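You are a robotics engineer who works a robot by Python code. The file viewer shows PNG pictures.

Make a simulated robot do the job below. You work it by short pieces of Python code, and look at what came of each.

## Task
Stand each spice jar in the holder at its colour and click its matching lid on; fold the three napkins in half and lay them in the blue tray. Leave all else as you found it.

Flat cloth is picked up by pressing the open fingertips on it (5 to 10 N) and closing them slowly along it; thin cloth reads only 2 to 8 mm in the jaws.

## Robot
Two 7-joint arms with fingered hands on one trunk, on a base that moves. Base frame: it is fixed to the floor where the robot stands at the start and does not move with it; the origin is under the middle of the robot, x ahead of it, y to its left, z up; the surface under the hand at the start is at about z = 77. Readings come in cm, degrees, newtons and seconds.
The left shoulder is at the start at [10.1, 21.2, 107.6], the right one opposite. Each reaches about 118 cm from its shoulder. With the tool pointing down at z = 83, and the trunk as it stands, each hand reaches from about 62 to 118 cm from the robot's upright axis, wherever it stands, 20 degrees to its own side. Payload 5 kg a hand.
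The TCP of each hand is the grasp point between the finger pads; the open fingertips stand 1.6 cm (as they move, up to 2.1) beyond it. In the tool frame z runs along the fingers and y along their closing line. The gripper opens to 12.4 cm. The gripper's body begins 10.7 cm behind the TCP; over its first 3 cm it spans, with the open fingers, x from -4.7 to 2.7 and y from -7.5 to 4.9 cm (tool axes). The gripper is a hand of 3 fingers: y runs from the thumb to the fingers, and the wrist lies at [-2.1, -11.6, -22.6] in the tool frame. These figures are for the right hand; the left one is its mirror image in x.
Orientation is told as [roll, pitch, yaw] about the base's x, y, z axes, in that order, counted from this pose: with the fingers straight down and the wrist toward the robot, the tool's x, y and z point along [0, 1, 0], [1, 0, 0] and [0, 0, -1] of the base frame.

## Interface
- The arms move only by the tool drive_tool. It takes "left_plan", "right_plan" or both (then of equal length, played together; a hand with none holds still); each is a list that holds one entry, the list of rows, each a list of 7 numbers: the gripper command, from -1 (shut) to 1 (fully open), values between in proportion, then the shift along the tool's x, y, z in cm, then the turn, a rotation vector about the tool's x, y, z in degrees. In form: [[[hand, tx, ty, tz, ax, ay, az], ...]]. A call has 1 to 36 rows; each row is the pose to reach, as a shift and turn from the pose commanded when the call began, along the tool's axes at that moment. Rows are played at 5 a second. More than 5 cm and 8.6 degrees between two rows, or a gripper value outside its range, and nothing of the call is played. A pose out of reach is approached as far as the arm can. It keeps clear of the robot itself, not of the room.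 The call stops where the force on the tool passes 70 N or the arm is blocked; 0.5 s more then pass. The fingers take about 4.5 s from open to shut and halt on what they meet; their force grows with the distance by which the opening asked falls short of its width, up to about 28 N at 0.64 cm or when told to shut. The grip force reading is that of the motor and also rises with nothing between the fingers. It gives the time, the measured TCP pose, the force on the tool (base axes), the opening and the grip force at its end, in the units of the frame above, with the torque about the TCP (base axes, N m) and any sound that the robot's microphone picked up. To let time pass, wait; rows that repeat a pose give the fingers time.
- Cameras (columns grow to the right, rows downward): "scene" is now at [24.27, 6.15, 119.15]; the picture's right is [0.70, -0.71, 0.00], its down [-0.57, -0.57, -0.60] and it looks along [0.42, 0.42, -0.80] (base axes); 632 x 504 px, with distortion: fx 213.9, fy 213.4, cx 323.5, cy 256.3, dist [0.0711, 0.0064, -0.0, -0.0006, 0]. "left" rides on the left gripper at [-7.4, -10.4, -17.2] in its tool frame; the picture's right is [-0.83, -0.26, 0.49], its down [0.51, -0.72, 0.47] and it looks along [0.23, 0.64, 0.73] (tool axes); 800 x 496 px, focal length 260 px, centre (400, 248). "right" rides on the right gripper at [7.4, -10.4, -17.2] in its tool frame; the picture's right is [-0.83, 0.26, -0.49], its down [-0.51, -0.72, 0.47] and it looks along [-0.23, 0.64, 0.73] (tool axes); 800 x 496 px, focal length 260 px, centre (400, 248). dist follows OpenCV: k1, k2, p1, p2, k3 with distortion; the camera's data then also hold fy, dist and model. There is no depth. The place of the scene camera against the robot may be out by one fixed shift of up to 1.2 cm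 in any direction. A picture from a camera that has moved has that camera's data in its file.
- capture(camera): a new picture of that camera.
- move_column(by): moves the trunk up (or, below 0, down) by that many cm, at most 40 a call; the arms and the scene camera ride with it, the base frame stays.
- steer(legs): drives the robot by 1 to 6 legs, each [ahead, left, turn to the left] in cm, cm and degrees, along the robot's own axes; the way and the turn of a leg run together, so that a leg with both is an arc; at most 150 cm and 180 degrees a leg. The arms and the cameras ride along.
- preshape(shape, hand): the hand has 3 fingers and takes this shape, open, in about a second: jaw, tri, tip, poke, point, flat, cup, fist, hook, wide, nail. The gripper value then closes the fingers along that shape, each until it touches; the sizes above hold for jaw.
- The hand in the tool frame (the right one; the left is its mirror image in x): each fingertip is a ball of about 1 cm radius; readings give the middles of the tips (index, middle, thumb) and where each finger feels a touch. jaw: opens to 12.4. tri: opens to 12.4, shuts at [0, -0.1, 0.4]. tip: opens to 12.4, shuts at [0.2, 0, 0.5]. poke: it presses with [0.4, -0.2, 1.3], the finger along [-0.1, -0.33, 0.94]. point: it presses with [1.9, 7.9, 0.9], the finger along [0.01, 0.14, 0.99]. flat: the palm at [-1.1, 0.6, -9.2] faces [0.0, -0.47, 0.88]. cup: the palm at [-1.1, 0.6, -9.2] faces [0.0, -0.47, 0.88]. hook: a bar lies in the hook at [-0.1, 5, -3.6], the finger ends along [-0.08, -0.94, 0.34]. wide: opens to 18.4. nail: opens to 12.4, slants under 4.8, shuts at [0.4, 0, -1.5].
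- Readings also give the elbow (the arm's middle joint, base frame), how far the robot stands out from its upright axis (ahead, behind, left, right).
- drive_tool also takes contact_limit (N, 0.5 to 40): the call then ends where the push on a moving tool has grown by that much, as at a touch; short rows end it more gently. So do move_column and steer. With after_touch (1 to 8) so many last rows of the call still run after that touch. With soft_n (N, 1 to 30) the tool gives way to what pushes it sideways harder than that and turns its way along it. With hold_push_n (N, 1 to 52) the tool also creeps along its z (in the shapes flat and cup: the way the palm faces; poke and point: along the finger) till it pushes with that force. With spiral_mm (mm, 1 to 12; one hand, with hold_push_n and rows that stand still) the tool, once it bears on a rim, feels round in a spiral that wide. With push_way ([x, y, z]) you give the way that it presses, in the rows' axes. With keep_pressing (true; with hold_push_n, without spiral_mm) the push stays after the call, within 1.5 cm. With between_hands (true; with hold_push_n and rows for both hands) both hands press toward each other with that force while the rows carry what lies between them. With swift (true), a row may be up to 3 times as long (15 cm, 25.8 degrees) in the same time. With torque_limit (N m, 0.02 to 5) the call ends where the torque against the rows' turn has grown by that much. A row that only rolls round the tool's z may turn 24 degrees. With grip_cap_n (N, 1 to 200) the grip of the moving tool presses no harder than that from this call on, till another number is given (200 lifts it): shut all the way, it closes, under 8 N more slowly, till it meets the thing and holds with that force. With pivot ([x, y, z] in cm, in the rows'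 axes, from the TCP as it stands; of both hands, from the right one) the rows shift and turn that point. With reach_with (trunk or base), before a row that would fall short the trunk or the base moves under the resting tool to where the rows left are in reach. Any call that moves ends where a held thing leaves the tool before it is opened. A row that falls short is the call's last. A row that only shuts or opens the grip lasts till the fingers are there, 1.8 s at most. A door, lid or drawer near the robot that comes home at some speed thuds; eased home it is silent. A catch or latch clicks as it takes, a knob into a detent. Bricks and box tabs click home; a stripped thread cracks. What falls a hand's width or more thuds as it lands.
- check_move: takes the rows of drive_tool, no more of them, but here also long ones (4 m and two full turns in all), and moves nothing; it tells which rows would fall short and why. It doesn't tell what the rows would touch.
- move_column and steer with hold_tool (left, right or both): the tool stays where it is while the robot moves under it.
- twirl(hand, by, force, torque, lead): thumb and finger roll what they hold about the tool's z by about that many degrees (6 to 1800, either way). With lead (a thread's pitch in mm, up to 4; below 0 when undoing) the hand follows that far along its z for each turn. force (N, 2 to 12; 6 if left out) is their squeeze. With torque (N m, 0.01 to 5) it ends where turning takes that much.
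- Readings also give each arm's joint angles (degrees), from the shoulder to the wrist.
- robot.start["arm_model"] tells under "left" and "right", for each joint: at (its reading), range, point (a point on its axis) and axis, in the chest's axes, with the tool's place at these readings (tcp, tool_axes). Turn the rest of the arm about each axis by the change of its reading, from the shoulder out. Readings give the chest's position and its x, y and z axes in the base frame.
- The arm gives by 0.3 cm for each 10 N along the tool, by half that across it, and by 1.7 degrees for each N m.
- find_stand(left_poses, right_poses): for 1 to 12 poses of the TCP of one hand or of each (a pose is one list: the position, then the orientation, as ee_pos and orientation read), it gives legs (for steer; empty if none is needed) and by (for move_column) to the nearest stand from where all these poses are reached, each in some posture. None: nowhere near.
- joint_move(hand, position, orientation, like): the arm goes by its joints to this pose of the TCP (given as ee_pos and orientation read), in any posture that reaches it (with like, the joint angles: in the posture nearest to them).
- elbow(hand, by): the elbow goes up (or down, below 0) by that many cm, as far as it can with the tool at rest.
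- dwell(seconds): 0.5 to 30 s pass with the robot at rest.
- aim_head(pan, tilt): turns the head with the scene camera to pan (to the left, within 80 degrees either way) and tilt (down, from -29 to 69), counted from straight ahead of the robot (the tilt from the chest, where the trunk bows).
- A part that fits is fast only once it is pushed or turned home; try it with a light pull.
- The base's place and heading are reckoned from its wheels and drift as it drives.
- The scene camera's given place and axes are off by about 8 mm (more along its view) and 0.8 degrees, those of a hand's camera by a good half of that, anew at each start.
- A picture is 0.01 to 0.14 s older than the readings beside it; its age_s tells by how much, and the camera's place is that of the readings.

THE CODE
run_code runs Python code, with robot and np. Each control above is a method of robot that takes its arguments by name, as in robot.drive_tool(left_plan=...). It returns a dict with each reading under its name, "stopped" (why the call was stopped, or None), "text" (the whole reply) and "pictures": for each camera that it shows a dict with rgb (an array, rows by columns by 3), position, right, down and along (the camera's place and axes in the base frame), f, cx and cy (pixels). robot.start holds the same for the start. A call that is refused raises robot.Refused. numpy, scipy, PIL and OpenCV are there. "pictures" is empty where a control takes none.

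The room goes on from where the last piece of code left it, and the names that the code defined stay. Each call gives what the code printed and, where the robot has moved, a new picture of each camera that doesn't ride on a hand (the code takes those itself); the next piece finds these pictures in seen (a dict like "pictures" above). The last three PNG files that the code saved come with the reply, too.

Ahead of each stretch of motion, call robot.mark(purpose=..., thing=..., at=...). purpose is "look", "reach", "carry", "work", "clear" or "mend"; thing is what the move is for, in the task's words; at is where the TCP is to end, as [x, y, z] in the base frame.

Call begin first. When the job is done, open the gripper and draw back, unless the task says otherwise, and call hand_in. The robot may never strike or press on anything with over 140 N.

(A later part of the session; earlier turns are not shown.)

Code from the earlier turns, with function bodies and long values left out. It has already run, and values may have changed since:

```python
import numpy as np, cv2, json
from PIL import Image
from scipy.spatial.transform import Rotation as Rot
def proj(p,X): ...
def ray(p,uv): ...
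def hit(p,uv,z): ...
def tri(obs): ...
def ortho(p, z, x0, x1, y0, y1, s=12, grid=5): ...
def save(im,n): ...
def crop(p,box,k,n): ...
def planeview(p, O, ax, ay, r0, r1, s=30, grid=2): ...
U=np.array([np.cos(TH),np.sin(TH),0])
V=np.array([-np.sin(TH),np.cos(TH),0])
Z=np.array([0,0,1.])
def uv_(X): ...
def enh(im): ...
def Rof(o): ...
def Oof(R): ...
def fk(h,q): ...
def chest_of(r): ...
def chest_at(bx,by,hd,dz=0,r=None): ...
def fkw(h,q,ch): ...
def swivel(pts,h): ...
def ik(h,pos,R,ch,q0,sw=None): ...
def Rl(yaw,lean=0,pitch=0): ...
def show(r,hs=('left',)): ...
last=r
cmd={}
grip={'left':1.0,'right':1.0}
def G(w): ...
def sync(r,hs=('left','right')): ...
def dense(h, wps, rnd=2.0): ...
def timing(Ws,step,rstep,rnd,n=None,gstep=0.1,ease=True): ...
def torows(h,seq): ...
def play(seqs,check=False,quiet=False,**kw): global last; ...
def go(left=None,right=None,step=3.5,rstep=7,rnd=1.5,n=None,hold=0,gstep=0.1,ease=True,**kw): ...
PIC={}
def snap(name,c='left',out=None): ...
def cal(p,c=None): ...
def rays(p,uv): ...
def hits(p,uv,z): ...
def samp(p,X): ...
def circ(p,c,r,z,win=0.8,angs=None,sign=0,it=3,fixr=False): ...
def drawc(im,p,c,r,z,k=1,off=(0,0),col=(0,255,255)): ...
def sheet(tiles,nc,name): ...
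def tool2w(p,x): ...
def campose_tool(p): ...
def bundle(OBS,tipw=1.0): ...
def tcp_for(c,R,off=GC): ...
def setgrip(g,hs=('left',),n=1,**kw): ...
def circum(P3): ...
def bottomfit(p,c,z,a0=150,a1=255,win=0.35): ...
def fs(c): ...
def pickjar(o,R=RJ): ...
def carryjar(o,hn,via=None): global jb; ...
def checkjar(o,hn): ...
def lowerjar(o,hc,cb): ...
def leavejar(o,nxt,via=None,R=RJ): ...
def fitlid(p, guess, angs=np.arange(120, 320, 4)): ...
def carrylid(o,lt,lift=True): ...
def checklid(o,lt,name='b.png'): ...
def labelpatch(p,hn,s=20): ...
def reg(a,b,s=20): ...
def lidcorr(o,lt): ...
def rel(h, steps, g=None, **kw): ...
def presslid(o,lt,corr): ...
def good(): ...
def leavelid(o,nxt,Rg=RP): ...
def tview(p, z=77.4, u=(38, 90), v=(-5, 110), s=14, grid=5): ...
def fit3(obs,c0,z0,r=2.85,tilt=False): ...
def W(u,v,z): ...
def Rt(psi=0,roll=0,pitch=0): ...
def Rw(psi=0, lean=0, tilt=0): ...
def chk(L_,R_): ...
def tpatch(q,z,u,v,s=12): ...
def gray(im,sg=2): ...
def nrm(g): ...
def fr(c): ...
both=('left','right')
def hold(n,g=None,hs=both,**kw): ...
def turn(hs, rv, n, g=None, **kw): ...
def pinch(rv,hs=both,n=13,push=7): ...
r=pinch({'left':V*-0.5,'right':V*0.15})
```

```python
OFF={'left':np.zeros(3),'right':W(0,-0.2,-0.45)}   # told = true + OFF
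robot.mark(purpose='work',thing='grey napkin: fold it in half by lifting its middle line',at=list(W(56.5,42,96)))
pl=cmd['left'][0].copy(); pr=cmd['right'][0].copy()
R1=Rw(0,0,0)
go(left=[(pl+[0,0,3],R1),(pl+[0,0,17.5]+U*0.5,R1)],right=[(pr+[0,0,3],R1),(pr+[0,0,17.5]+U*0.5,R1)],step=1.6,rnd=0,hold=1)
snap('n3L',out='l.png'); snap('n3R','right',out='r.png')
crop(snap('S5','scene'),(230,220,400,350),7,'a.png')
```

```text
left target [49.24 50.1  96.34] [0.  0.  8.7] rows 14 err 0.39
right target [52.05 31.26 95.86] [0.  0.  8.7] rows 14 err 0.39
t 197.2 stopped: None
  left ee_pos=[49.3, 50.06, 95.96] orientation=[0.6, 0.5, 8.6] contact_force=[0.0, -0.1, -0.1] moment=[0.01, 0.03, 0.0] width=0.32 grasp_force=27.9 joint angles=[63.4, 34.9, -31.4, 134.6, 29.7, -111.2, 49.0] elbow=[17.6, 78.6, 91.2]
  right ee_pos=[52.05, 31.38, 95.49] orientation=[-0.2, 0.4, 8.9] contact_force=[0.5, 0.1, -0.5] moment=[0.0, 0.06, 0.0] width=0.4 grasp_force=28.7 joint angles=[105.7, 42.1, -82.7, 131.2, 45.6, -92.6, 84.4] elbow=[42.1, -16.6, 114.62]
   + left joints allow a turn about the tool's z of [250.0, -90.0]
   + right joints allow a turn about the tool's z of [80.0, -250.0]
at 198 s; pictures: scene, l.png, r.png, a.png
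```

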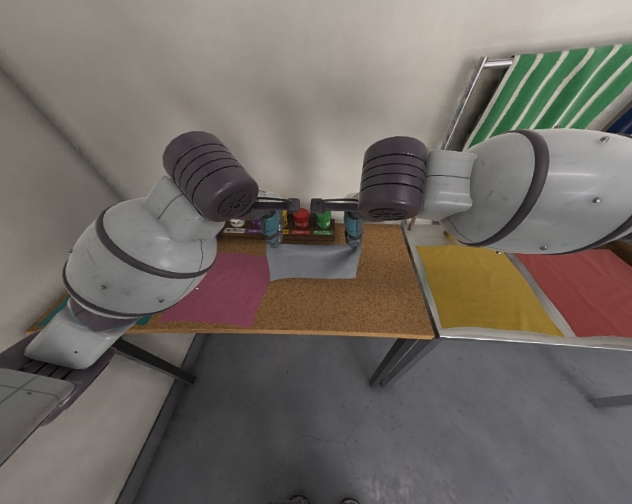

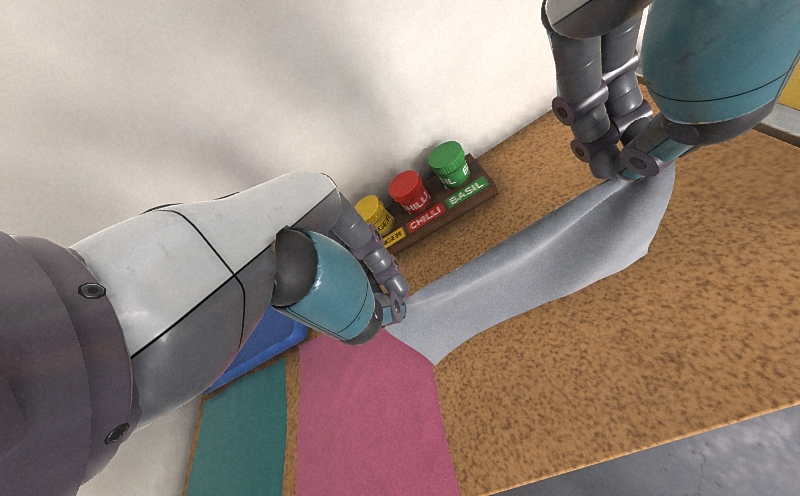

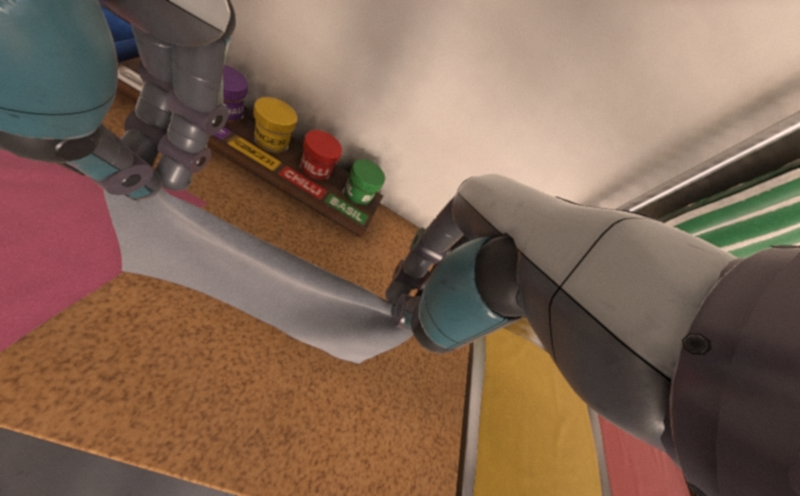

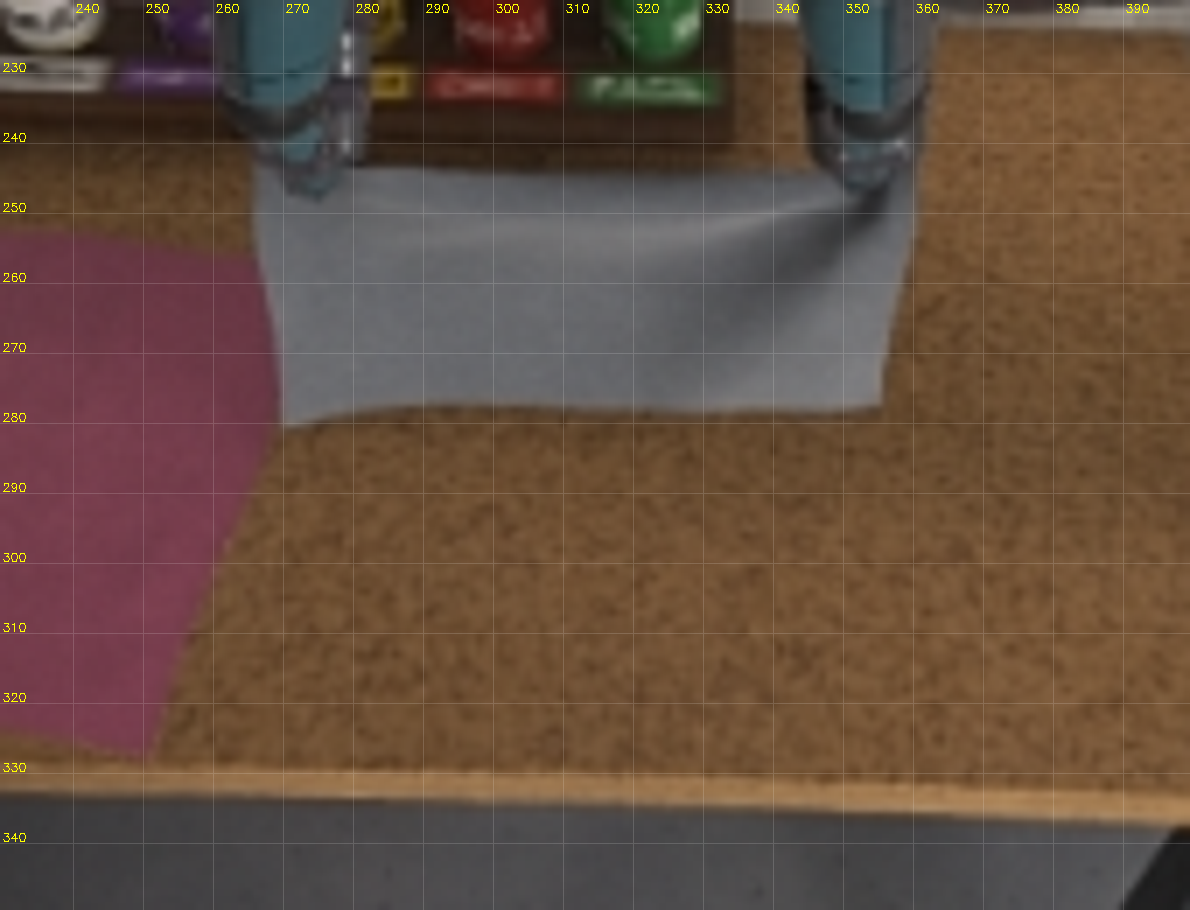

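```python
qa,qb,qs=cal(PIC['n3L']),cal(PIC['n3R']),cal(PIC['S5'])
for o in ([(qs,(269.7,280.8)),(qa,(435,365)),(qb,(122,270))],[(qs,(355.5,277.7)),(qa,(648,254)),(qb,(360,362))],[(qs,(265.5,243))+(),(qb,(110,185))]):
    X,e=tri(o); print(uv_(X),e)
sync(last)
print(uv_(cmd['left'][0]),uv_(cmd['right'][0]))
ch=chest_of(last)
def posture(h,pos,R,sw,q0=None):
    q,e,pts=ik(h,pos,R,ch,np.array(last[h+'_joint angles']) if q0 is None else q0,sw)
    e_,w_=pts[3],pts[5]; b_=w_+(e_-w_)/np.linalg.norm(e_-w_)*17
    print(h,uv_(pos),'sw',sw,q.round(0),'err %.1f'%e,'elbow',uv_(e_).round(0),'bulge',uv_(b_).round(0),'wrist',uv_(w_).round(0))
for h in both: print(h,swivel(fkw(h,np.array(last[h+'_joint angles']),ch)[2],h))
for sw in (35,50):
    for u,z,tl_ in ((60,96,15),(81.5,96,28),(81.5,90,28),(74,82,22)):
        posture('left',W(u,94.2,z),Rw(12,8,tl_),sw)
for sw in (70,):
    for u,z,tl_ in ((60,96,15),(81.5,96,28),(81.5,90,28),(74,82,22)):
        posture('right',W(u,75.2,z),Rw(12,8,tl_),sw)
# forearm size from the head picture
p=PIC['S5']; pts=fkw('right',np.array(last['right_joint angles']),ch)[2]
im=p['rgb'].copy()
for h in both:
    pts=fkw(h,np.array(last[h+'_joint angles']),ch)[2]
    w_,e_=pts[5],pts[4]; d=(e_-w_)/np.linalg.norm(e_-w_)
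    for s_,rad in ((0,5.5),(17,8),(30,4.5),(44,6)):
        c=w_+d*s_; n=c-qs['position']; n/=np.linalg.norm(n); a1=np.cross(n,Z); a1/=np.linalg.norm(a1); a2=np.cross(n,a1)
        for t in np.linspace(0,6.28,40):
            u_=proj(qs,c+rad*(np.cos(t)*a1+np.sin(t)*a2)); cv2.circle(im,(int(u_[0]),int(u_[1])),1,(0,255,255),-1)
save(cv2.resize(im,None,fx=2,fy=2),'a.png')
```

```text
[54.59 45.47 81.42] [0.22, 0.14, 0.19]
[55.14 20.65 82.92] [0.07, 0.21, 0.14]
[55.54 43.58 95.75] [0.84, 0.84]
[56.3  42.03 95.96] [56.2  23.15 95.49]
left 44.57641609564945
right 82.36980378656898
left [60.  94.2 96. ] sw 35 [ 29.  43.  32. 112.  38. -76.   2.] err 0.0 elbow [ 7. 84. 89.] bulge [ 29.  88. 105.] wrist [ 43.  91. 114.]
left [81.5 94.2 96. ] sw 35 [ 52.  44.   8.  87.  32. -52.   6.] err 0.0 elbow [21. 83. 92.] bulge [ 45.  88. 103.] wrist [ 61.  91. 110.]
left [81.5 94.2 90. ] sw 35 [ 49.  41.   9.  85.  31. -46.   5.] err 0.0 elbow [20. 81. 90.] bulge [45. 87. 99.] wrist [ 61.  91. 104.]
left [74.  94.2 82. ] sw 35 [ 38.  38.  16.  90.  31. -49.   1.] err 0.0 elbow [13. 80. 87.] bulge [39. 87. 94.] wrist [55. 91. 98.]
left [60.  94.2 96. ] sw 50 [ 20.  53.  30. 112.  43. -67.  13.] err 0.0 elbow [ 3. 89. 95.] bulge [ 28.  90. 107.] wrist [ 43.  91. 114.]
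left [81.5 94.2 96. ] sw 50 [ 51.  53.  -2.  87.  34. -46.  18.] err 0.0 elbow [18. 88. 98.] bulge [ 44.  90. 105.] wrist [ 61.  91. 110.]
left [81.5 94.2 90. ] sw 50 [ 48.  51.  -2.  85.  32. -41.  18.] err 0.0 elbow [17. 86. 95.] bulge [ 44.  89. 101.] wrist [ 61.  91. 104.]
left [74.  94.2 82. ] sw 50 [ 35.  48.   7.  90.  32. -43.  14.] err 0.0 elbow [11. 85. 91.] bulge [38. 89. 96.] wrist [55. 91. 98.]
right [60.  75.2 96. ] sw 70 [100. -17. -84.  83.  19. -87.  82.] err 0.0 elbow [ 45.  24. 109.] bulge [ 44.  51. 112.] wrist [ 44.  68. 114.]
right [81.5 75.2 96. ] sw 70 [101. -21. -82.  53.   7. -61.  75.] err 0.0 elbow [ 45.  27. 110.] bulge [ 55.  52. 110.] wrist [ 62.  68. 110.]
right [81.5 75.2 90. ] sw 70 [ 98. -21. -84.  50.   4. -57.  78.] err 0.0 elbow [ 43.  27. 107.] bulge [ 55.  52. 105.] wrist [ 62.  68. 104.]
right [74.  75.2 82. ] sw 70 [ 93. -19. -89.  58.   6. -62.  83.] err 0.0 elbow [ 43.  26. 103.] bulge [ 51.  52. 100.] wrist [56. 68. 98.]
at 198 s; pictures: a.png
```

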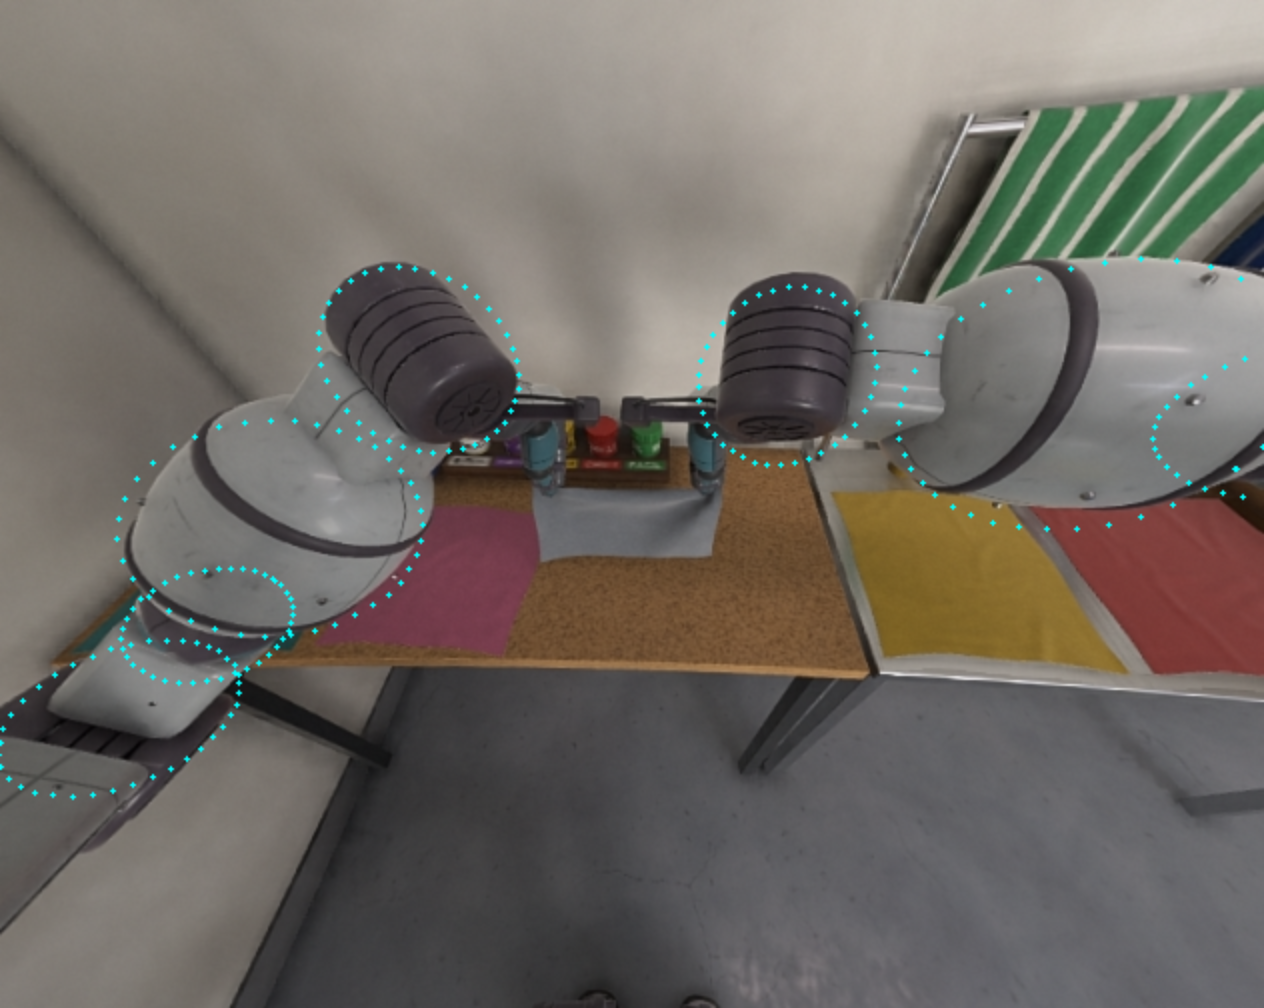

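```python
def two(wps,dv=None,dz=-0.45,du=0,**kw):
    # wps: (u, v of left hand, z, R[, g]); the right hand follows at a fixed offset
    L_=[(W(*w[:3]),)+tuple(w[3:]) for w in wps]; R_=[(W(w[0]+du,w[1]-dv,w[2]+dz),)+tuple(w[3:]) for w in wps]
    r=go(left=L_,right=R_,**kw)
    if not kw.get('check'):
        ch=chest_of(r)
        for h in both:
            pts=fkw(h,np.array(r[h+'_joint angles']),ch)[2]; b_=pts[5]+(pts[4]-pts[5])/np.linalg.norm(pts[4]-pts[5])*17
            print(h,'tcp',uv_(r[h+'_ee_pos']),'swivel %.0f'%swivel(pts,h),'elbow',uv_(pts[3]).round(0),'bulge',uv_(b_).round(0),'wrist',uv_(pts[5]).round(0))
    return r
DV=18.9
two([(63,82,96.5,Rw(8,6,25)),(72,93.7,96.5,Rw(10,7,38)),(82.5,93.7,96,Rw(10,7,45)),(82.5,93.7,90,Rw(10,7,45)),(73.3,93.7,83.5,Rw(10,7,38))],dv=DV,check=True,n=30)
robot.mark(purpose='carry',thing='grey napkin to the blue tray',at=list(W(73.3,93.7,83.5)))
r=two([(63,82,96.5,Rw(8,6,25))],dv=DV,step=3.0)
```

```text
every row is in reach
left fingertips at the last pose, as now bent (base frame): [[59.8, 103.4, 83.8], [58.6, 105.3, 83.7], [58.1, 103.6, 82.9]]
right fingertips at the last pose, as now bent (base frame): [[61.6, 86.1, 83.5], [62.4, 83.9, 83.6], [61.0, 84.9, 83.2]]
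left target [49.87 90.59 96.5 ] [  2.22 -25.57  17.53] rows 16 err 0.22
right target [52.73 71.9  96.05] [  2.22 -25.57  17.53] rows 16 err 0.16
t 202.0 stopped: None
  left ee_pos=[50.0, 90.69, 96.36] orientation=[1.9, -25.8, 17.5] contact_force=[0.5, -0.4, -0.1] moment=[0.02, 0.07, 0.03] width=0.32 grasp_force=28.5 joint angles=[13.5, 61.8, 19.7, 121.5, 32.3, -52.8, 36.7] elbow=[-12.3, 91.6, 100.69]
  right ee_pos=[52.67, 71.88, 96.2] orientation=[2.4, -25.8, 17.4] contact_force=[0.1, 0.4, -0.9] moment=[0.04, -0.07, -0.04] width=0.4 grasp_force=27.6 joint angles=[107.2, -3.6, -93.7, 98.9, 15.7, -90.5, 93.9] elbow=[46.61, 20.41, 113.01]
   + left joints allow a turn about the tool's z of [220.0, -40.0]
   + right joints allow a turn about the tool's z of [80.0, -80.0]
left tcp [63.14 82.08 96.36] swivel 65 elbow [  2.  92. 101.] bulge [ 28.  86. 107.] wrist [ 43.  80. 112.]
right tcp [62.94 63.09 96.2 ] swivel 84 elbow [ 49.  13. 113.] bulge [ 47.  40. 112.] wrist [ 43.  57. 111.]
at 202 s; pictures: scene
```

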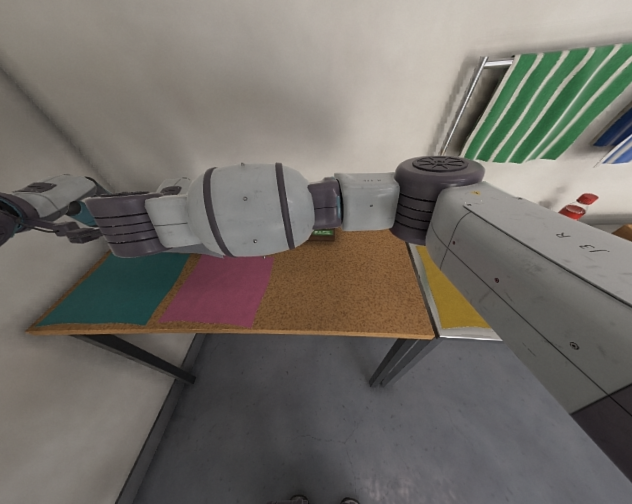

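```python
def arms(r):
    ch=chest_of(r)
    for h in both:
        pts=fkw(h,np.array(r[h+'_joint angles']),ch)[2]; b_=pts[5]+(pts[4]-pts[5])/np.linalg.norm(pts[4]-pts[5])*17
        print(h,'tcp',uv_(r[h+'_ee_pos']),'swivel %.0f'%swivel(pts,h),'elbow',uv_(pts[3]).round(0),'bulge',uv_(b_).round(0),'wrist',uv_(pts[5]).round(0))
r=robot.elbow(hand='left',by=-14); last=r; show(r); arms(r)
snap('n4L',out='l.png'); snap('n4R','right',out='r.png')
```

```text
t 203.8 stopped: None
  left ee_pos=[50.05, 90.66, 96.48] orientation=[2.0, -26.0, 17.3] contact_force=[0.4, -0.7, 0.3] moment=[0.04, 0.09, 0.07] width=0.32 grasp_force=28.0 joint angles=[26.3, 41.7, 23.6, 121.5, 32.8, -65.2, 14.0] elbow=[-6.81, 82.39, 87.51]
left tcp [63.19 82.05 96.48] swivel 40 elbow [ 6. 82. 88.] bulge [ 29.  82. 102.] wrist [ 43.  80. 112.]
right tcp [62.95 63.04 96.21] swivel 84 elbow [ 49.  13. 113.] bulge [ 47.  40. 112.] wrist [ 44.  57. 111.]
at 204 s; pictures: scene, l.png, r.png
```

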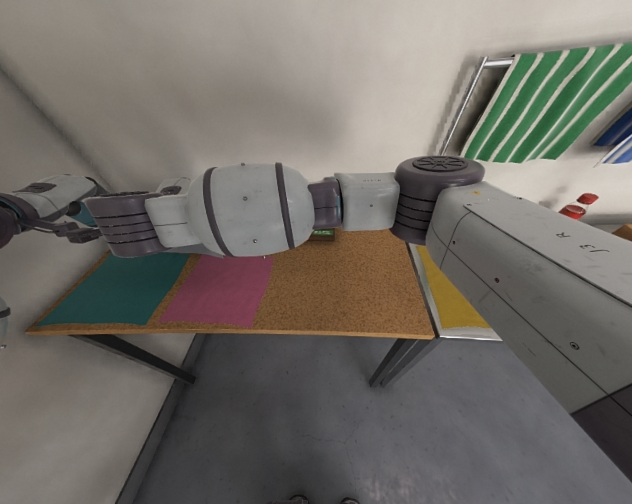

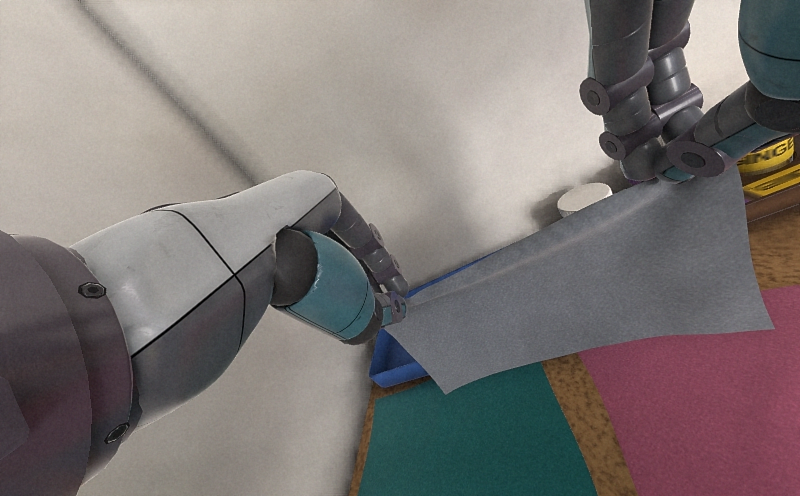

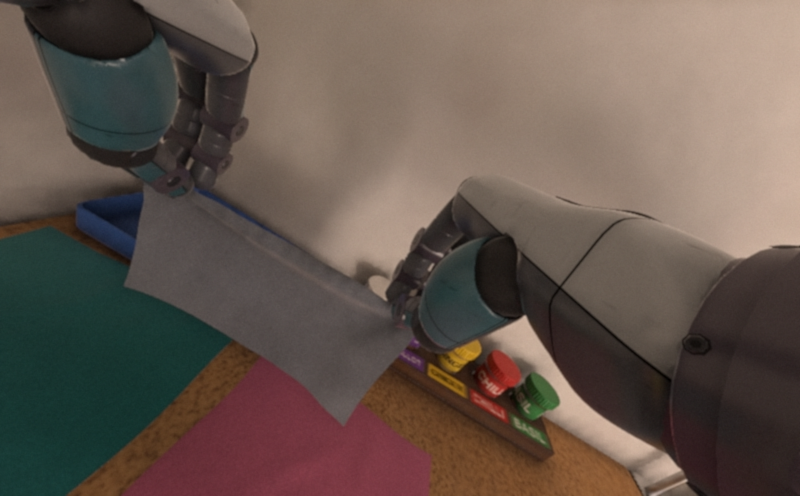

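```python
qa,qb=cal(PIC['n4L']),cal(PIC['n4R'])
for o in ([(qa,(445,395)),(qb,(125,287))],[(qa,(774,329)),(qb,(342,426))]):
    X,e=tri(o); print(uv_(X),e)
def onu(q,uv,u): d=ray(q,uv); return q['position']+d*(u-q['position']@U)/(d@U)
print('wall corner',uv_(onu(qa,(80,2),86.55)),uv_(onu(qa,(250,176),86.55)))
r=two([(72,92.5,96.5,Rw(10,7,38)),(79.5,93.7,96.3,Rw(10,7,45))],dv=DV,step=2.5,rnd=1.5,hold=1)
snap('n5L',out='l.png'); snap('n5R','right',out='r.png')
```

```text
[63.65 85.54 82.17] [0.05, 0.05]
[61.3  61.15 83.66] [0.21, 0.21]
wall corner [ 86.55 102.47 140.25] [ 86.55 102.11 113.89]
left target [ 64.41 104.65  96.3 ] [ -3.09 -45.34  22.89] rows 12 err 0.20
right target [67.27 85.96 95.85] [ -3.09 -45.34  22.89] rows 12 err 0.28
t 206.7 stopped: None
  left ee_pos=[64.57, 104.6, 96.18] orientation=[-3.2, -45.6, 22.9] contact_force=[0.3, -0.4, 0.4] moment=[-0.01, 0.09, 0.03] width=0.32 grasp_force=28.3 joint angles=[41.6, 39.2, 16.6, 91.7, 35.8, -32.0, 1.7] elbow=[3.11, 81.79, 87.79]
  right ee_pos=[67.13, 85.96, 96.09] orientation=[-2.9, -45.2, 23.0] contact_force=[0.2, 0.5, -1.0] moment=[0.06, -0.12, -0.03] width=0.4 grasp_force=28.0 joint angles=[100.3, -18.8, -92.1, 60.6, -10.5, -67.1, 90.1] elbow=[40.42, 31.8, 108.71]
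   + left joints allow a turn about the tool's z of [20.0, -30.0]
   + right joints allow a turn about the tool's z of [10.0, -80.0]
left tcp [79.65 93.63 96.18] swivel 33 elbow [15. 80. 88.] bulge [40. 88. 96.] wrist [ 55.  91. 104.]
right tcp [79.36 74.82 96.09] swivel 78 elbow [ 45.  25. 109.] bulge [ 53.  51. 105.] wrist [ 56.  68. 104.]
at 207 s; pictures: scene, l.png, r.png
```

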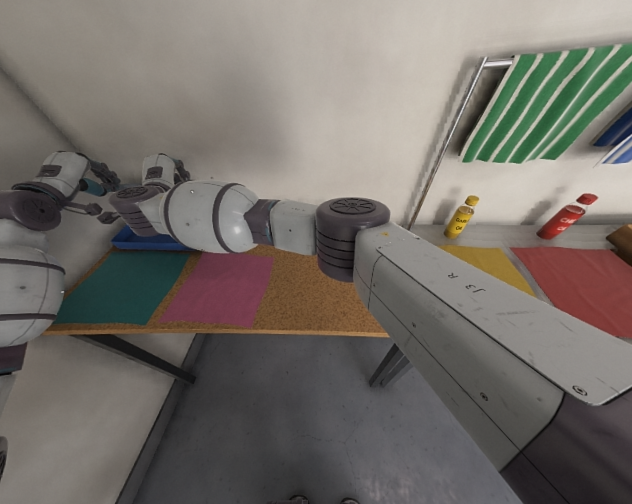

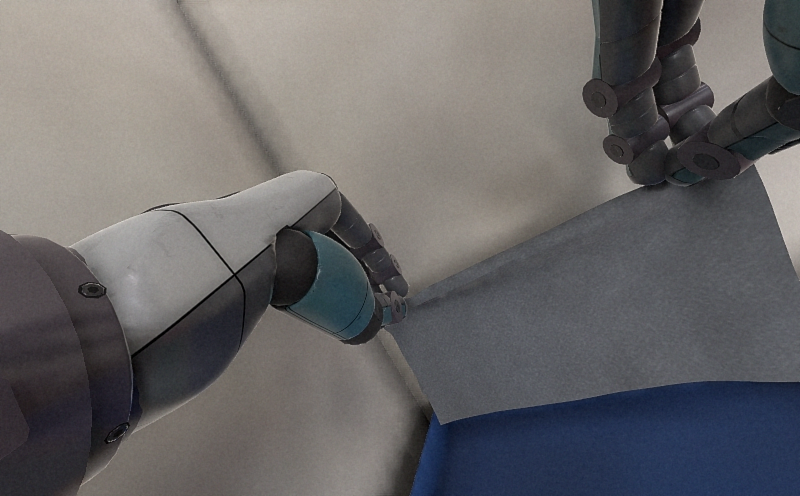

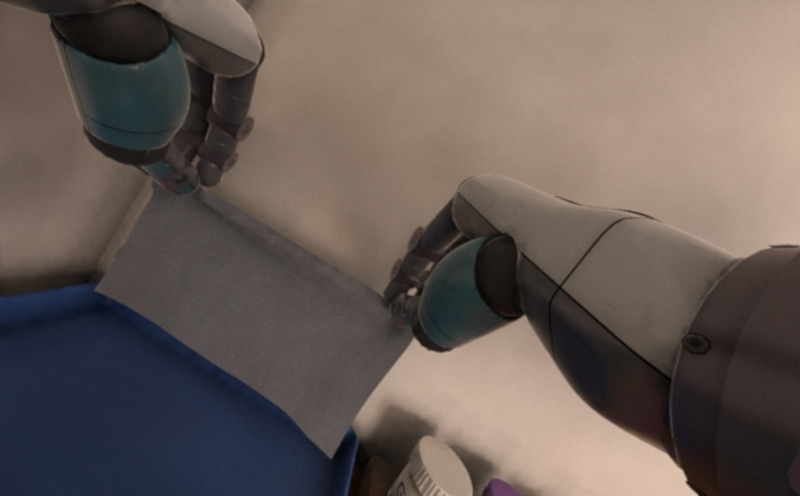

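```python
qa,qb=cal(PIC['n5L']),cal(PIC['n5R'])
X,e=tri([(qa,(441,425)),(qb,(94,291))]); print(uv_(X),e)
for q,uv in ((qa,(441,425)),(qb,(94,291)),(qb,(331,459)),(qb,(230,372)),(qa,(620,392))):
    print([list(uv_(onu(q,uv,u))) for u in (78,80,82)])
save(np.hstack([planeview(q,U*80.5,-V,-Z,(-104,-62),(-100,-74),s=20,grid=2) for q in (qa,qb)]),'a.png')
save(np.hstack([tview(PIC[n],80.9,u=(66,90),v=(62,104),s=20,grid=2) for n in ('n5L','n5R')]),'b.png')
```

```text
[77.93 94.54 85.78] [0.08, 0.08]
[[np.float64(78.0), np.float64(94.5), np.float64(85.8)], [np.float64(80.0), np.float64(96.0), np.float64(83.92)], [np.float64(82.0), np.float64(97.51), np.float64(82.03)]]
[[np.float64(78.0), np.float64(94.7), np.float64(85.64)], [np.float64(80.0), np.float64(96.37), np.float64(84.0)], [np.float64(82.0), np.float64(98.05), np.float64(82.36)]]
[[np.float64(78.0), np.float64(73.15), np.float64(83.93)], [np.float64(80.0), np.float64(72.58), np.float64(82.11)], [np.float64(82.0), np.float64(72.01), np.float64(80.3)]]
[[np.float64(78.0), np.float64(83.25), np.float64(85.71)], [np.float64(80.0), np.float64(83.73), np.float64(84.08)], [np.float64(82.0), np.float64(84.22), np.float64(82.45)]]
[[np.float64(78.0), np.float64(82.11), np.float64(86.11)], [np.float64(80.0), np.float64(82.07), np.float64(84.26)], [np.float64(82.0), np.float64(82.04), np.float64(82.41)]]
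at 207 s; pictures: a.png, b.png
```

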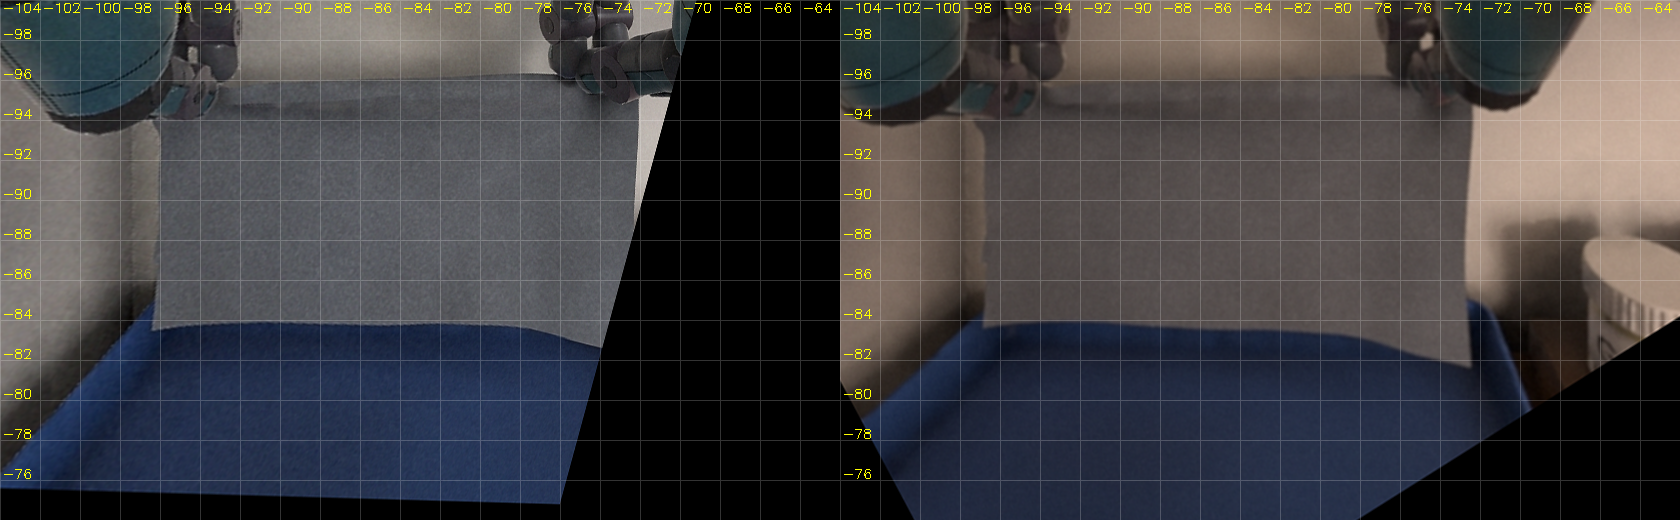

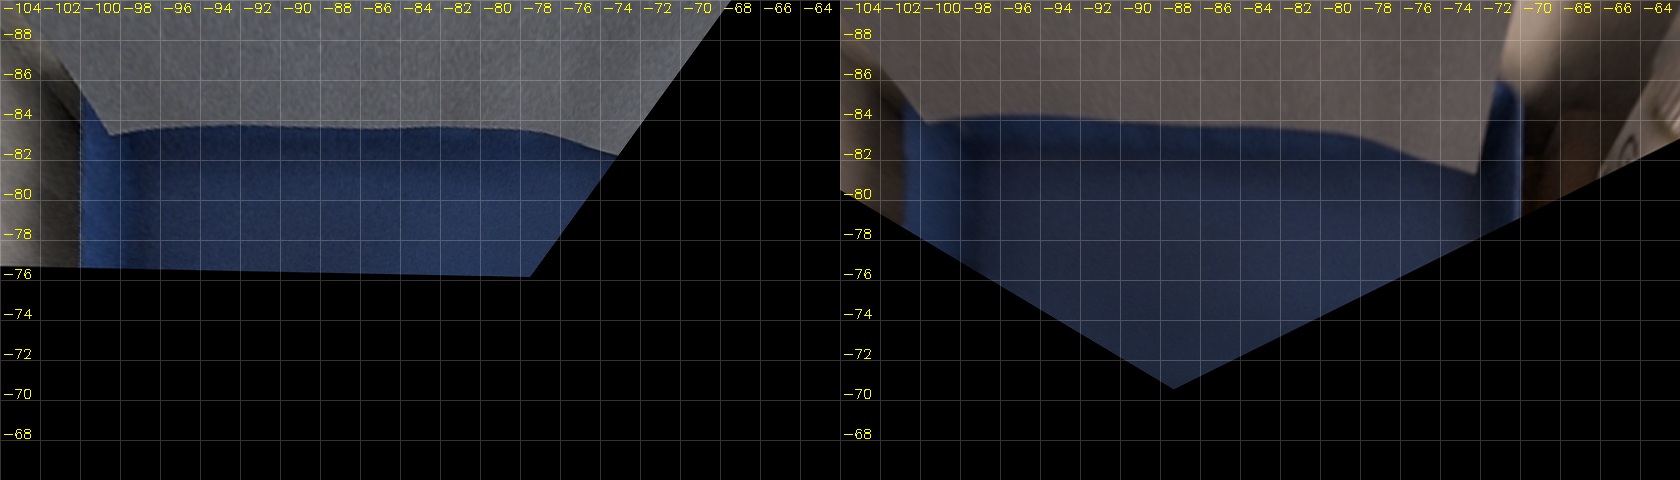

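```python
RA=Rw(10,7,45); RB=Rw(10,7,38)
r=two([(81,93.7,93.2,RA),(81.3,93.7,91.5,RA),(83,93.7,91.0,RA),(83,93.7,90.7,RA),(80.8,93.7,89.9,RA),(78.8,93.7,88.0,RA)],dv=DV,dz=-0.6,step=0.9,rnd=0.25)
snap('n6L',out='l.png'); snap('n6R','right',out='r.png')
```

```text
left target [ 63.72 104.54  88.  ] [ -3.09 -45.34  22.89] rows 16 err 0.23
right target [66.58 85.86 87.4 ] [ -3.09 -45.34  22.89] rows 16 err 0.19
t 211.3 stopped: None
  left ee_pos=[63.93, 104.54, 87.91] orientation=[-3.3, -45.6, 23.0] contact_force=[0.3, -0.3, -0.1] moment=[0.01, 0.02, 0.01] width=0.32 grasp_force=28.0 joint angles=[37.4, 37.7, 14.8, 87.4, 37.5, -23.0, -0.7] elbow=[0.88, 80.5, 86.2]
  right ee_pos=[66.47, 85.87, 87.56] orientation=[-2.8, -45.3, 22.9] contact_force=[0.5, 0.3, -0.9] moment=[0.08, -0.09, 0.04] width=0.4 grasp_force=27.4 joint angles=[92.9, -20.1, -93.5, 55.0, -18.6, -63.9, 94.3] elbow=[37.71, 32.49, 103.47]
   + left joints allow a turn about the tool's z of [20.0, -30.0]
   + right joints allow a turn about the tool's z of [10.0, -80.0]
left tcp [79.01 93.67 87.91] swivel 36 elbow [13. 79. 86.] bulge [39. 87. 91.] wrist [55. 91. 95.]
right tcp [78.69 74.83 87.56] swivel 74 elbow [ 42.  26. 104.] bulge [52. 52. 98.] wrist [55. 68. 95.]
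at 211 s; pictures: scene, l.png, r.png
```

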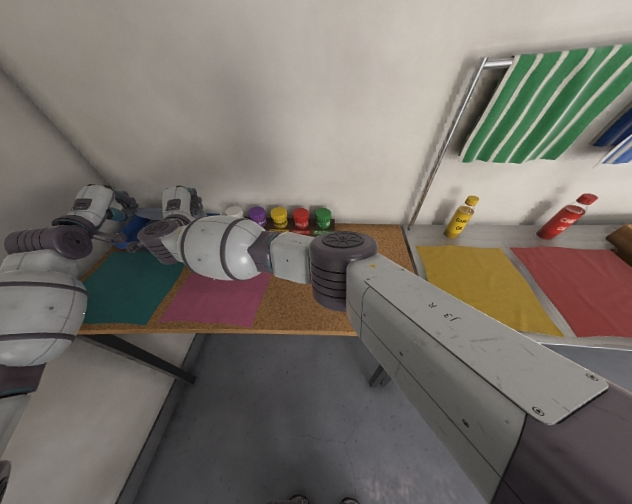

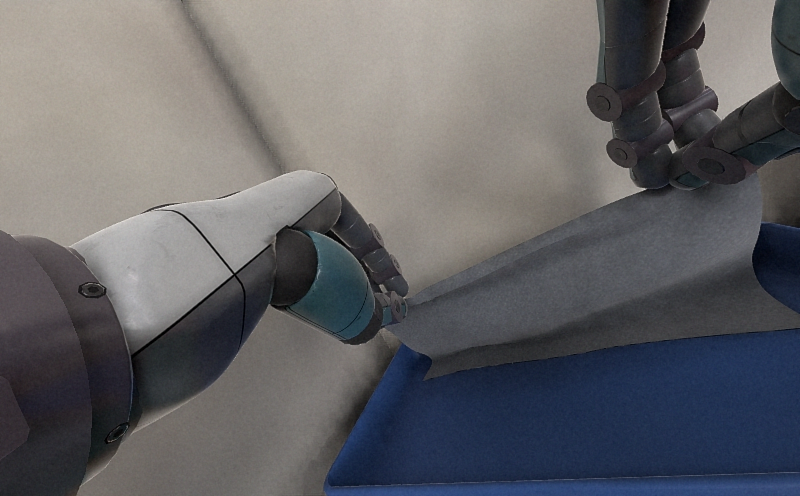

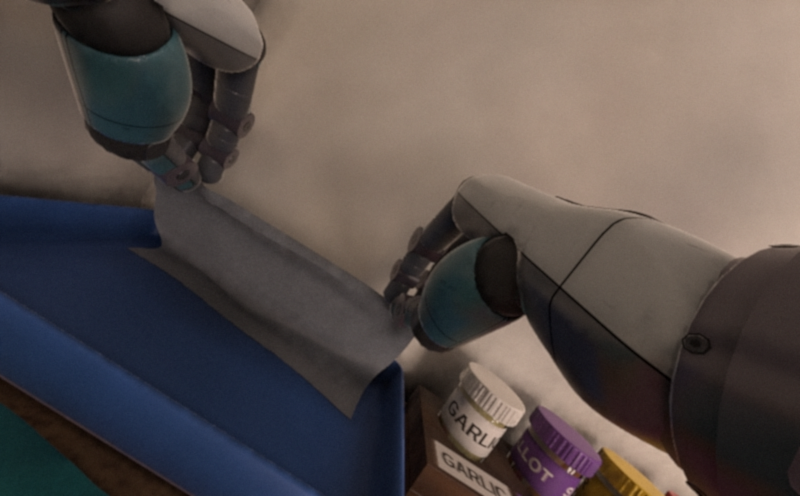

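```python
save(np.hstack([tview(PIC[n],77.8,u=(66,96),v=(62,104),s=20,grid=2) for n in ('n6L','n6R')]),'b.png')
def bright(im,g=0.6): return (255*(im/255.)**g).astype(np.uint8)
save(np.vstack([bright(np.array(Image.fromarray(PIC['n6L']['rgb']).crop((340,150,800,420)).resize((1380,810),Image.BICUBIC))),bright(np.array(Image.fromarray(PIC['n6R']['rgb']).crop((40,160,500,430)).resize((1380,810),Image.BICUBIC)))]),'a.png')
qa,qb=cal(PIC['n6L']),cal(PIC['n6R'])
print(uv_(hit(qa,(425,381),77.8)),uv_(hit(qb,(131,249),77.8)),uv_(hit(qb,(351,417),77.8)))
```

```text
[82.68 97.47 77.8 ] [83.13 98.7  77.8 ] [79.17 73.22 77.8 ]
at 211 s; pictures: b.png, a.png
```

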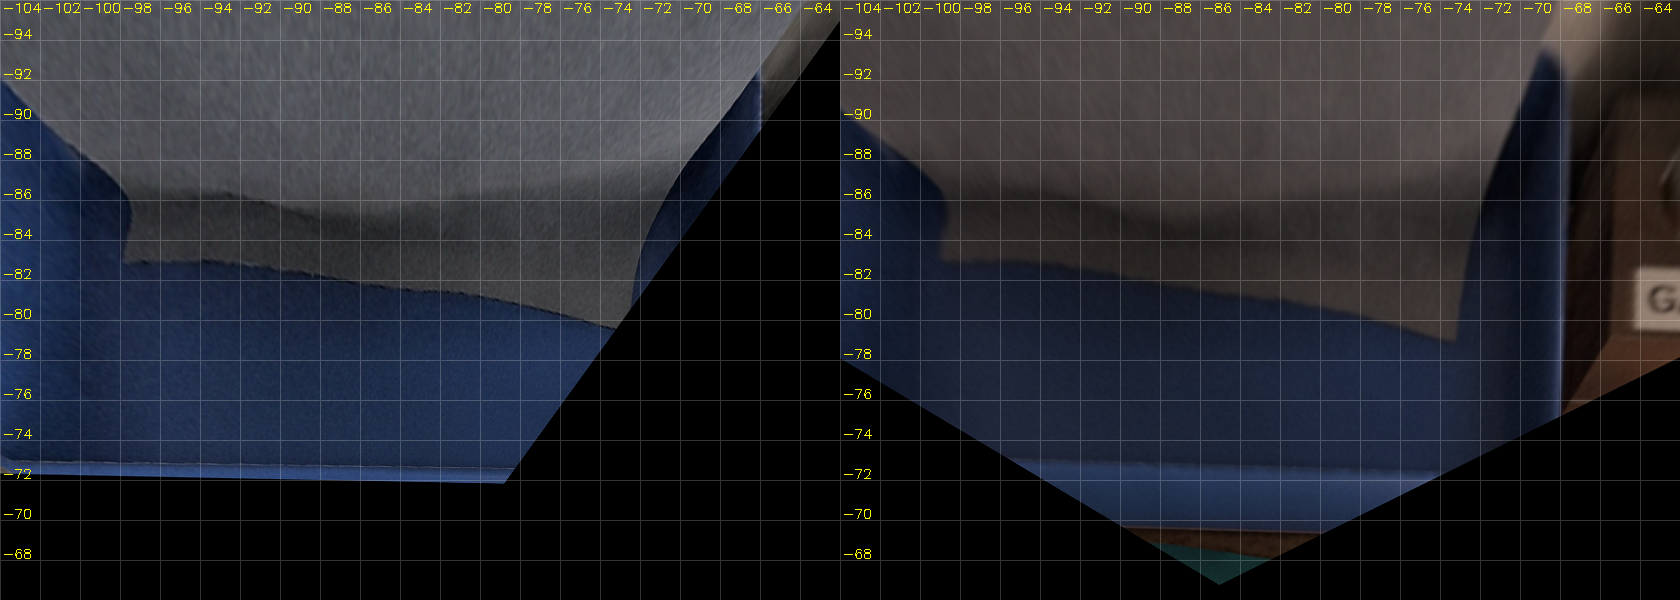

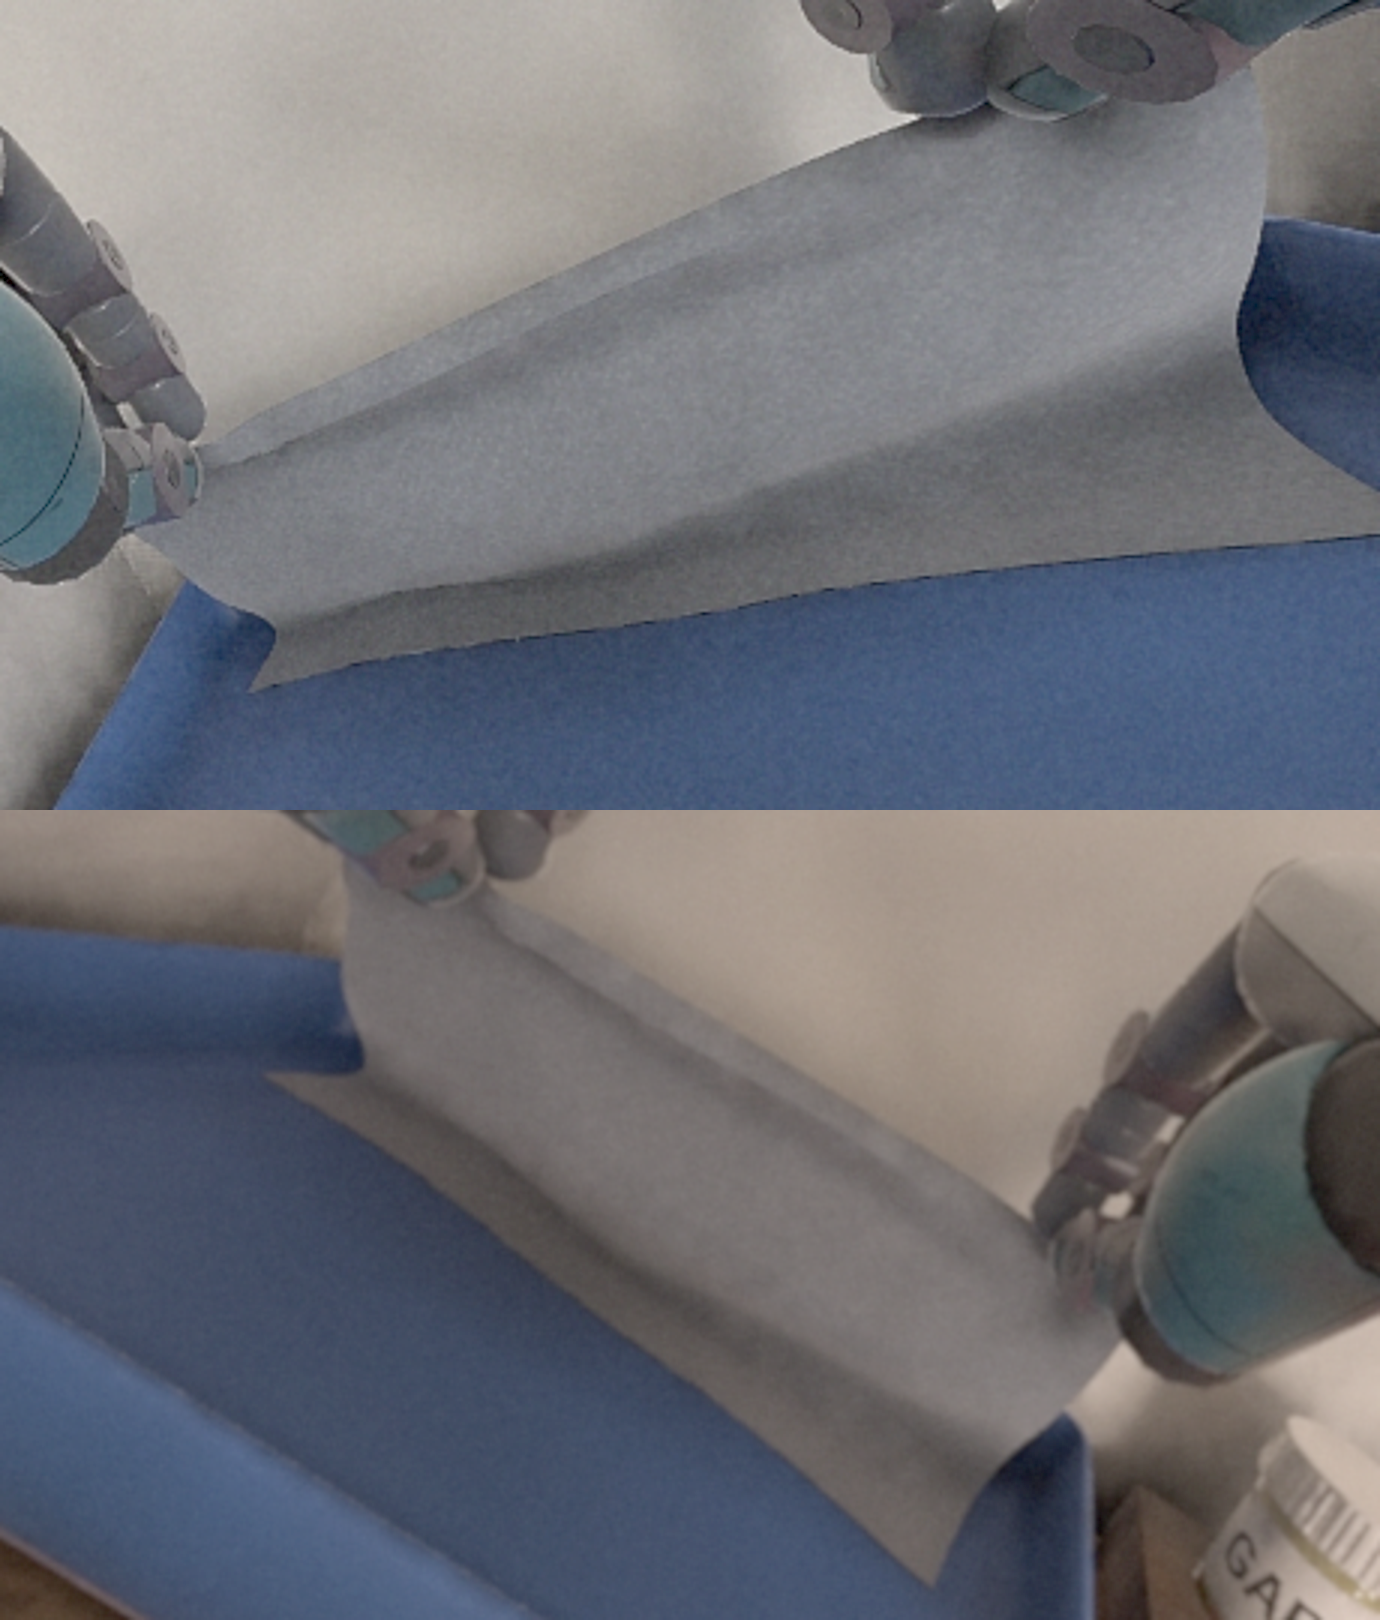

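```python
RC=Rw(10,7,30)
robot.mark(purpose='mend',thing='grey napkin: edge curled, lift it clear to lay it anew',at=list(W(64,93.7,93)))
r=two([(78.5,93.7,92.5,RA),(75,93.7,96.6,Rw(10,7,40)),(66,93.7,96.4,RC),(63.5,93.7,93.2,RC)],dv=DV,dz=-0.6,step=2.0,rnd=1.0,hold=1)
snap('n7L',out='l.png'); snap('n7R','right',out='r.png')
```

```text
left target [ 48.6  102.23  93.2 ] [  1.14 -30.71  20.26] rows 14 err 0.22
right target [51.46 83.54 92.6 ] [  1.14 -30.71  20.26] rows 14 err 0.26
t 214.4 stopped: None
  left ee_pos=[48.74, 102.23, 93.03] orientation=[0.9, -30.9, 20.4] contact_force=[0.4, -0.6, 0.0] moment=[0.02, 0.05, 0.03] width=0.25 grasp_force=27.8 joint angles=[21.2, 42.4, 30.6, 109.4, 40.3, -49.9, 4.8] elbow=[-10.01, 82.71, 88.21]
  right ee_pos=[51.28, 83.49, 92.78] orientation=[1.2, -31.0, 20.4] contact_force=[-0.1, 0.4, -0.9] moment=[0.07, -0.08, 0.0] width=0.4 grasp_force=28.1 joint angles=[95.8, -16.5, -89.9, 81.2, 0.0, -84.9, 85.8] elbow=[40.11, 30.01, 105.21]
   + left joints allow a turn about the tool's z of [200.0, -30.0]
   + right joints allow a turn about the tool's z of [20.0, -90.0]
left tcp [63.64 93.68 93.03] swivel 42 elbow [ 3. 83. 88.] bulge [27. 89. 99.] wrist [ 42.  91. 106.]
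right tcp [63.32 74.77 92.78] swivel 71 elbow [ 44.  24. 105.] bulge [ 45.  51. 105.] wrist [ 43.  68. 106.]
at 215 s; pictures: scene, l.png, r.png
```

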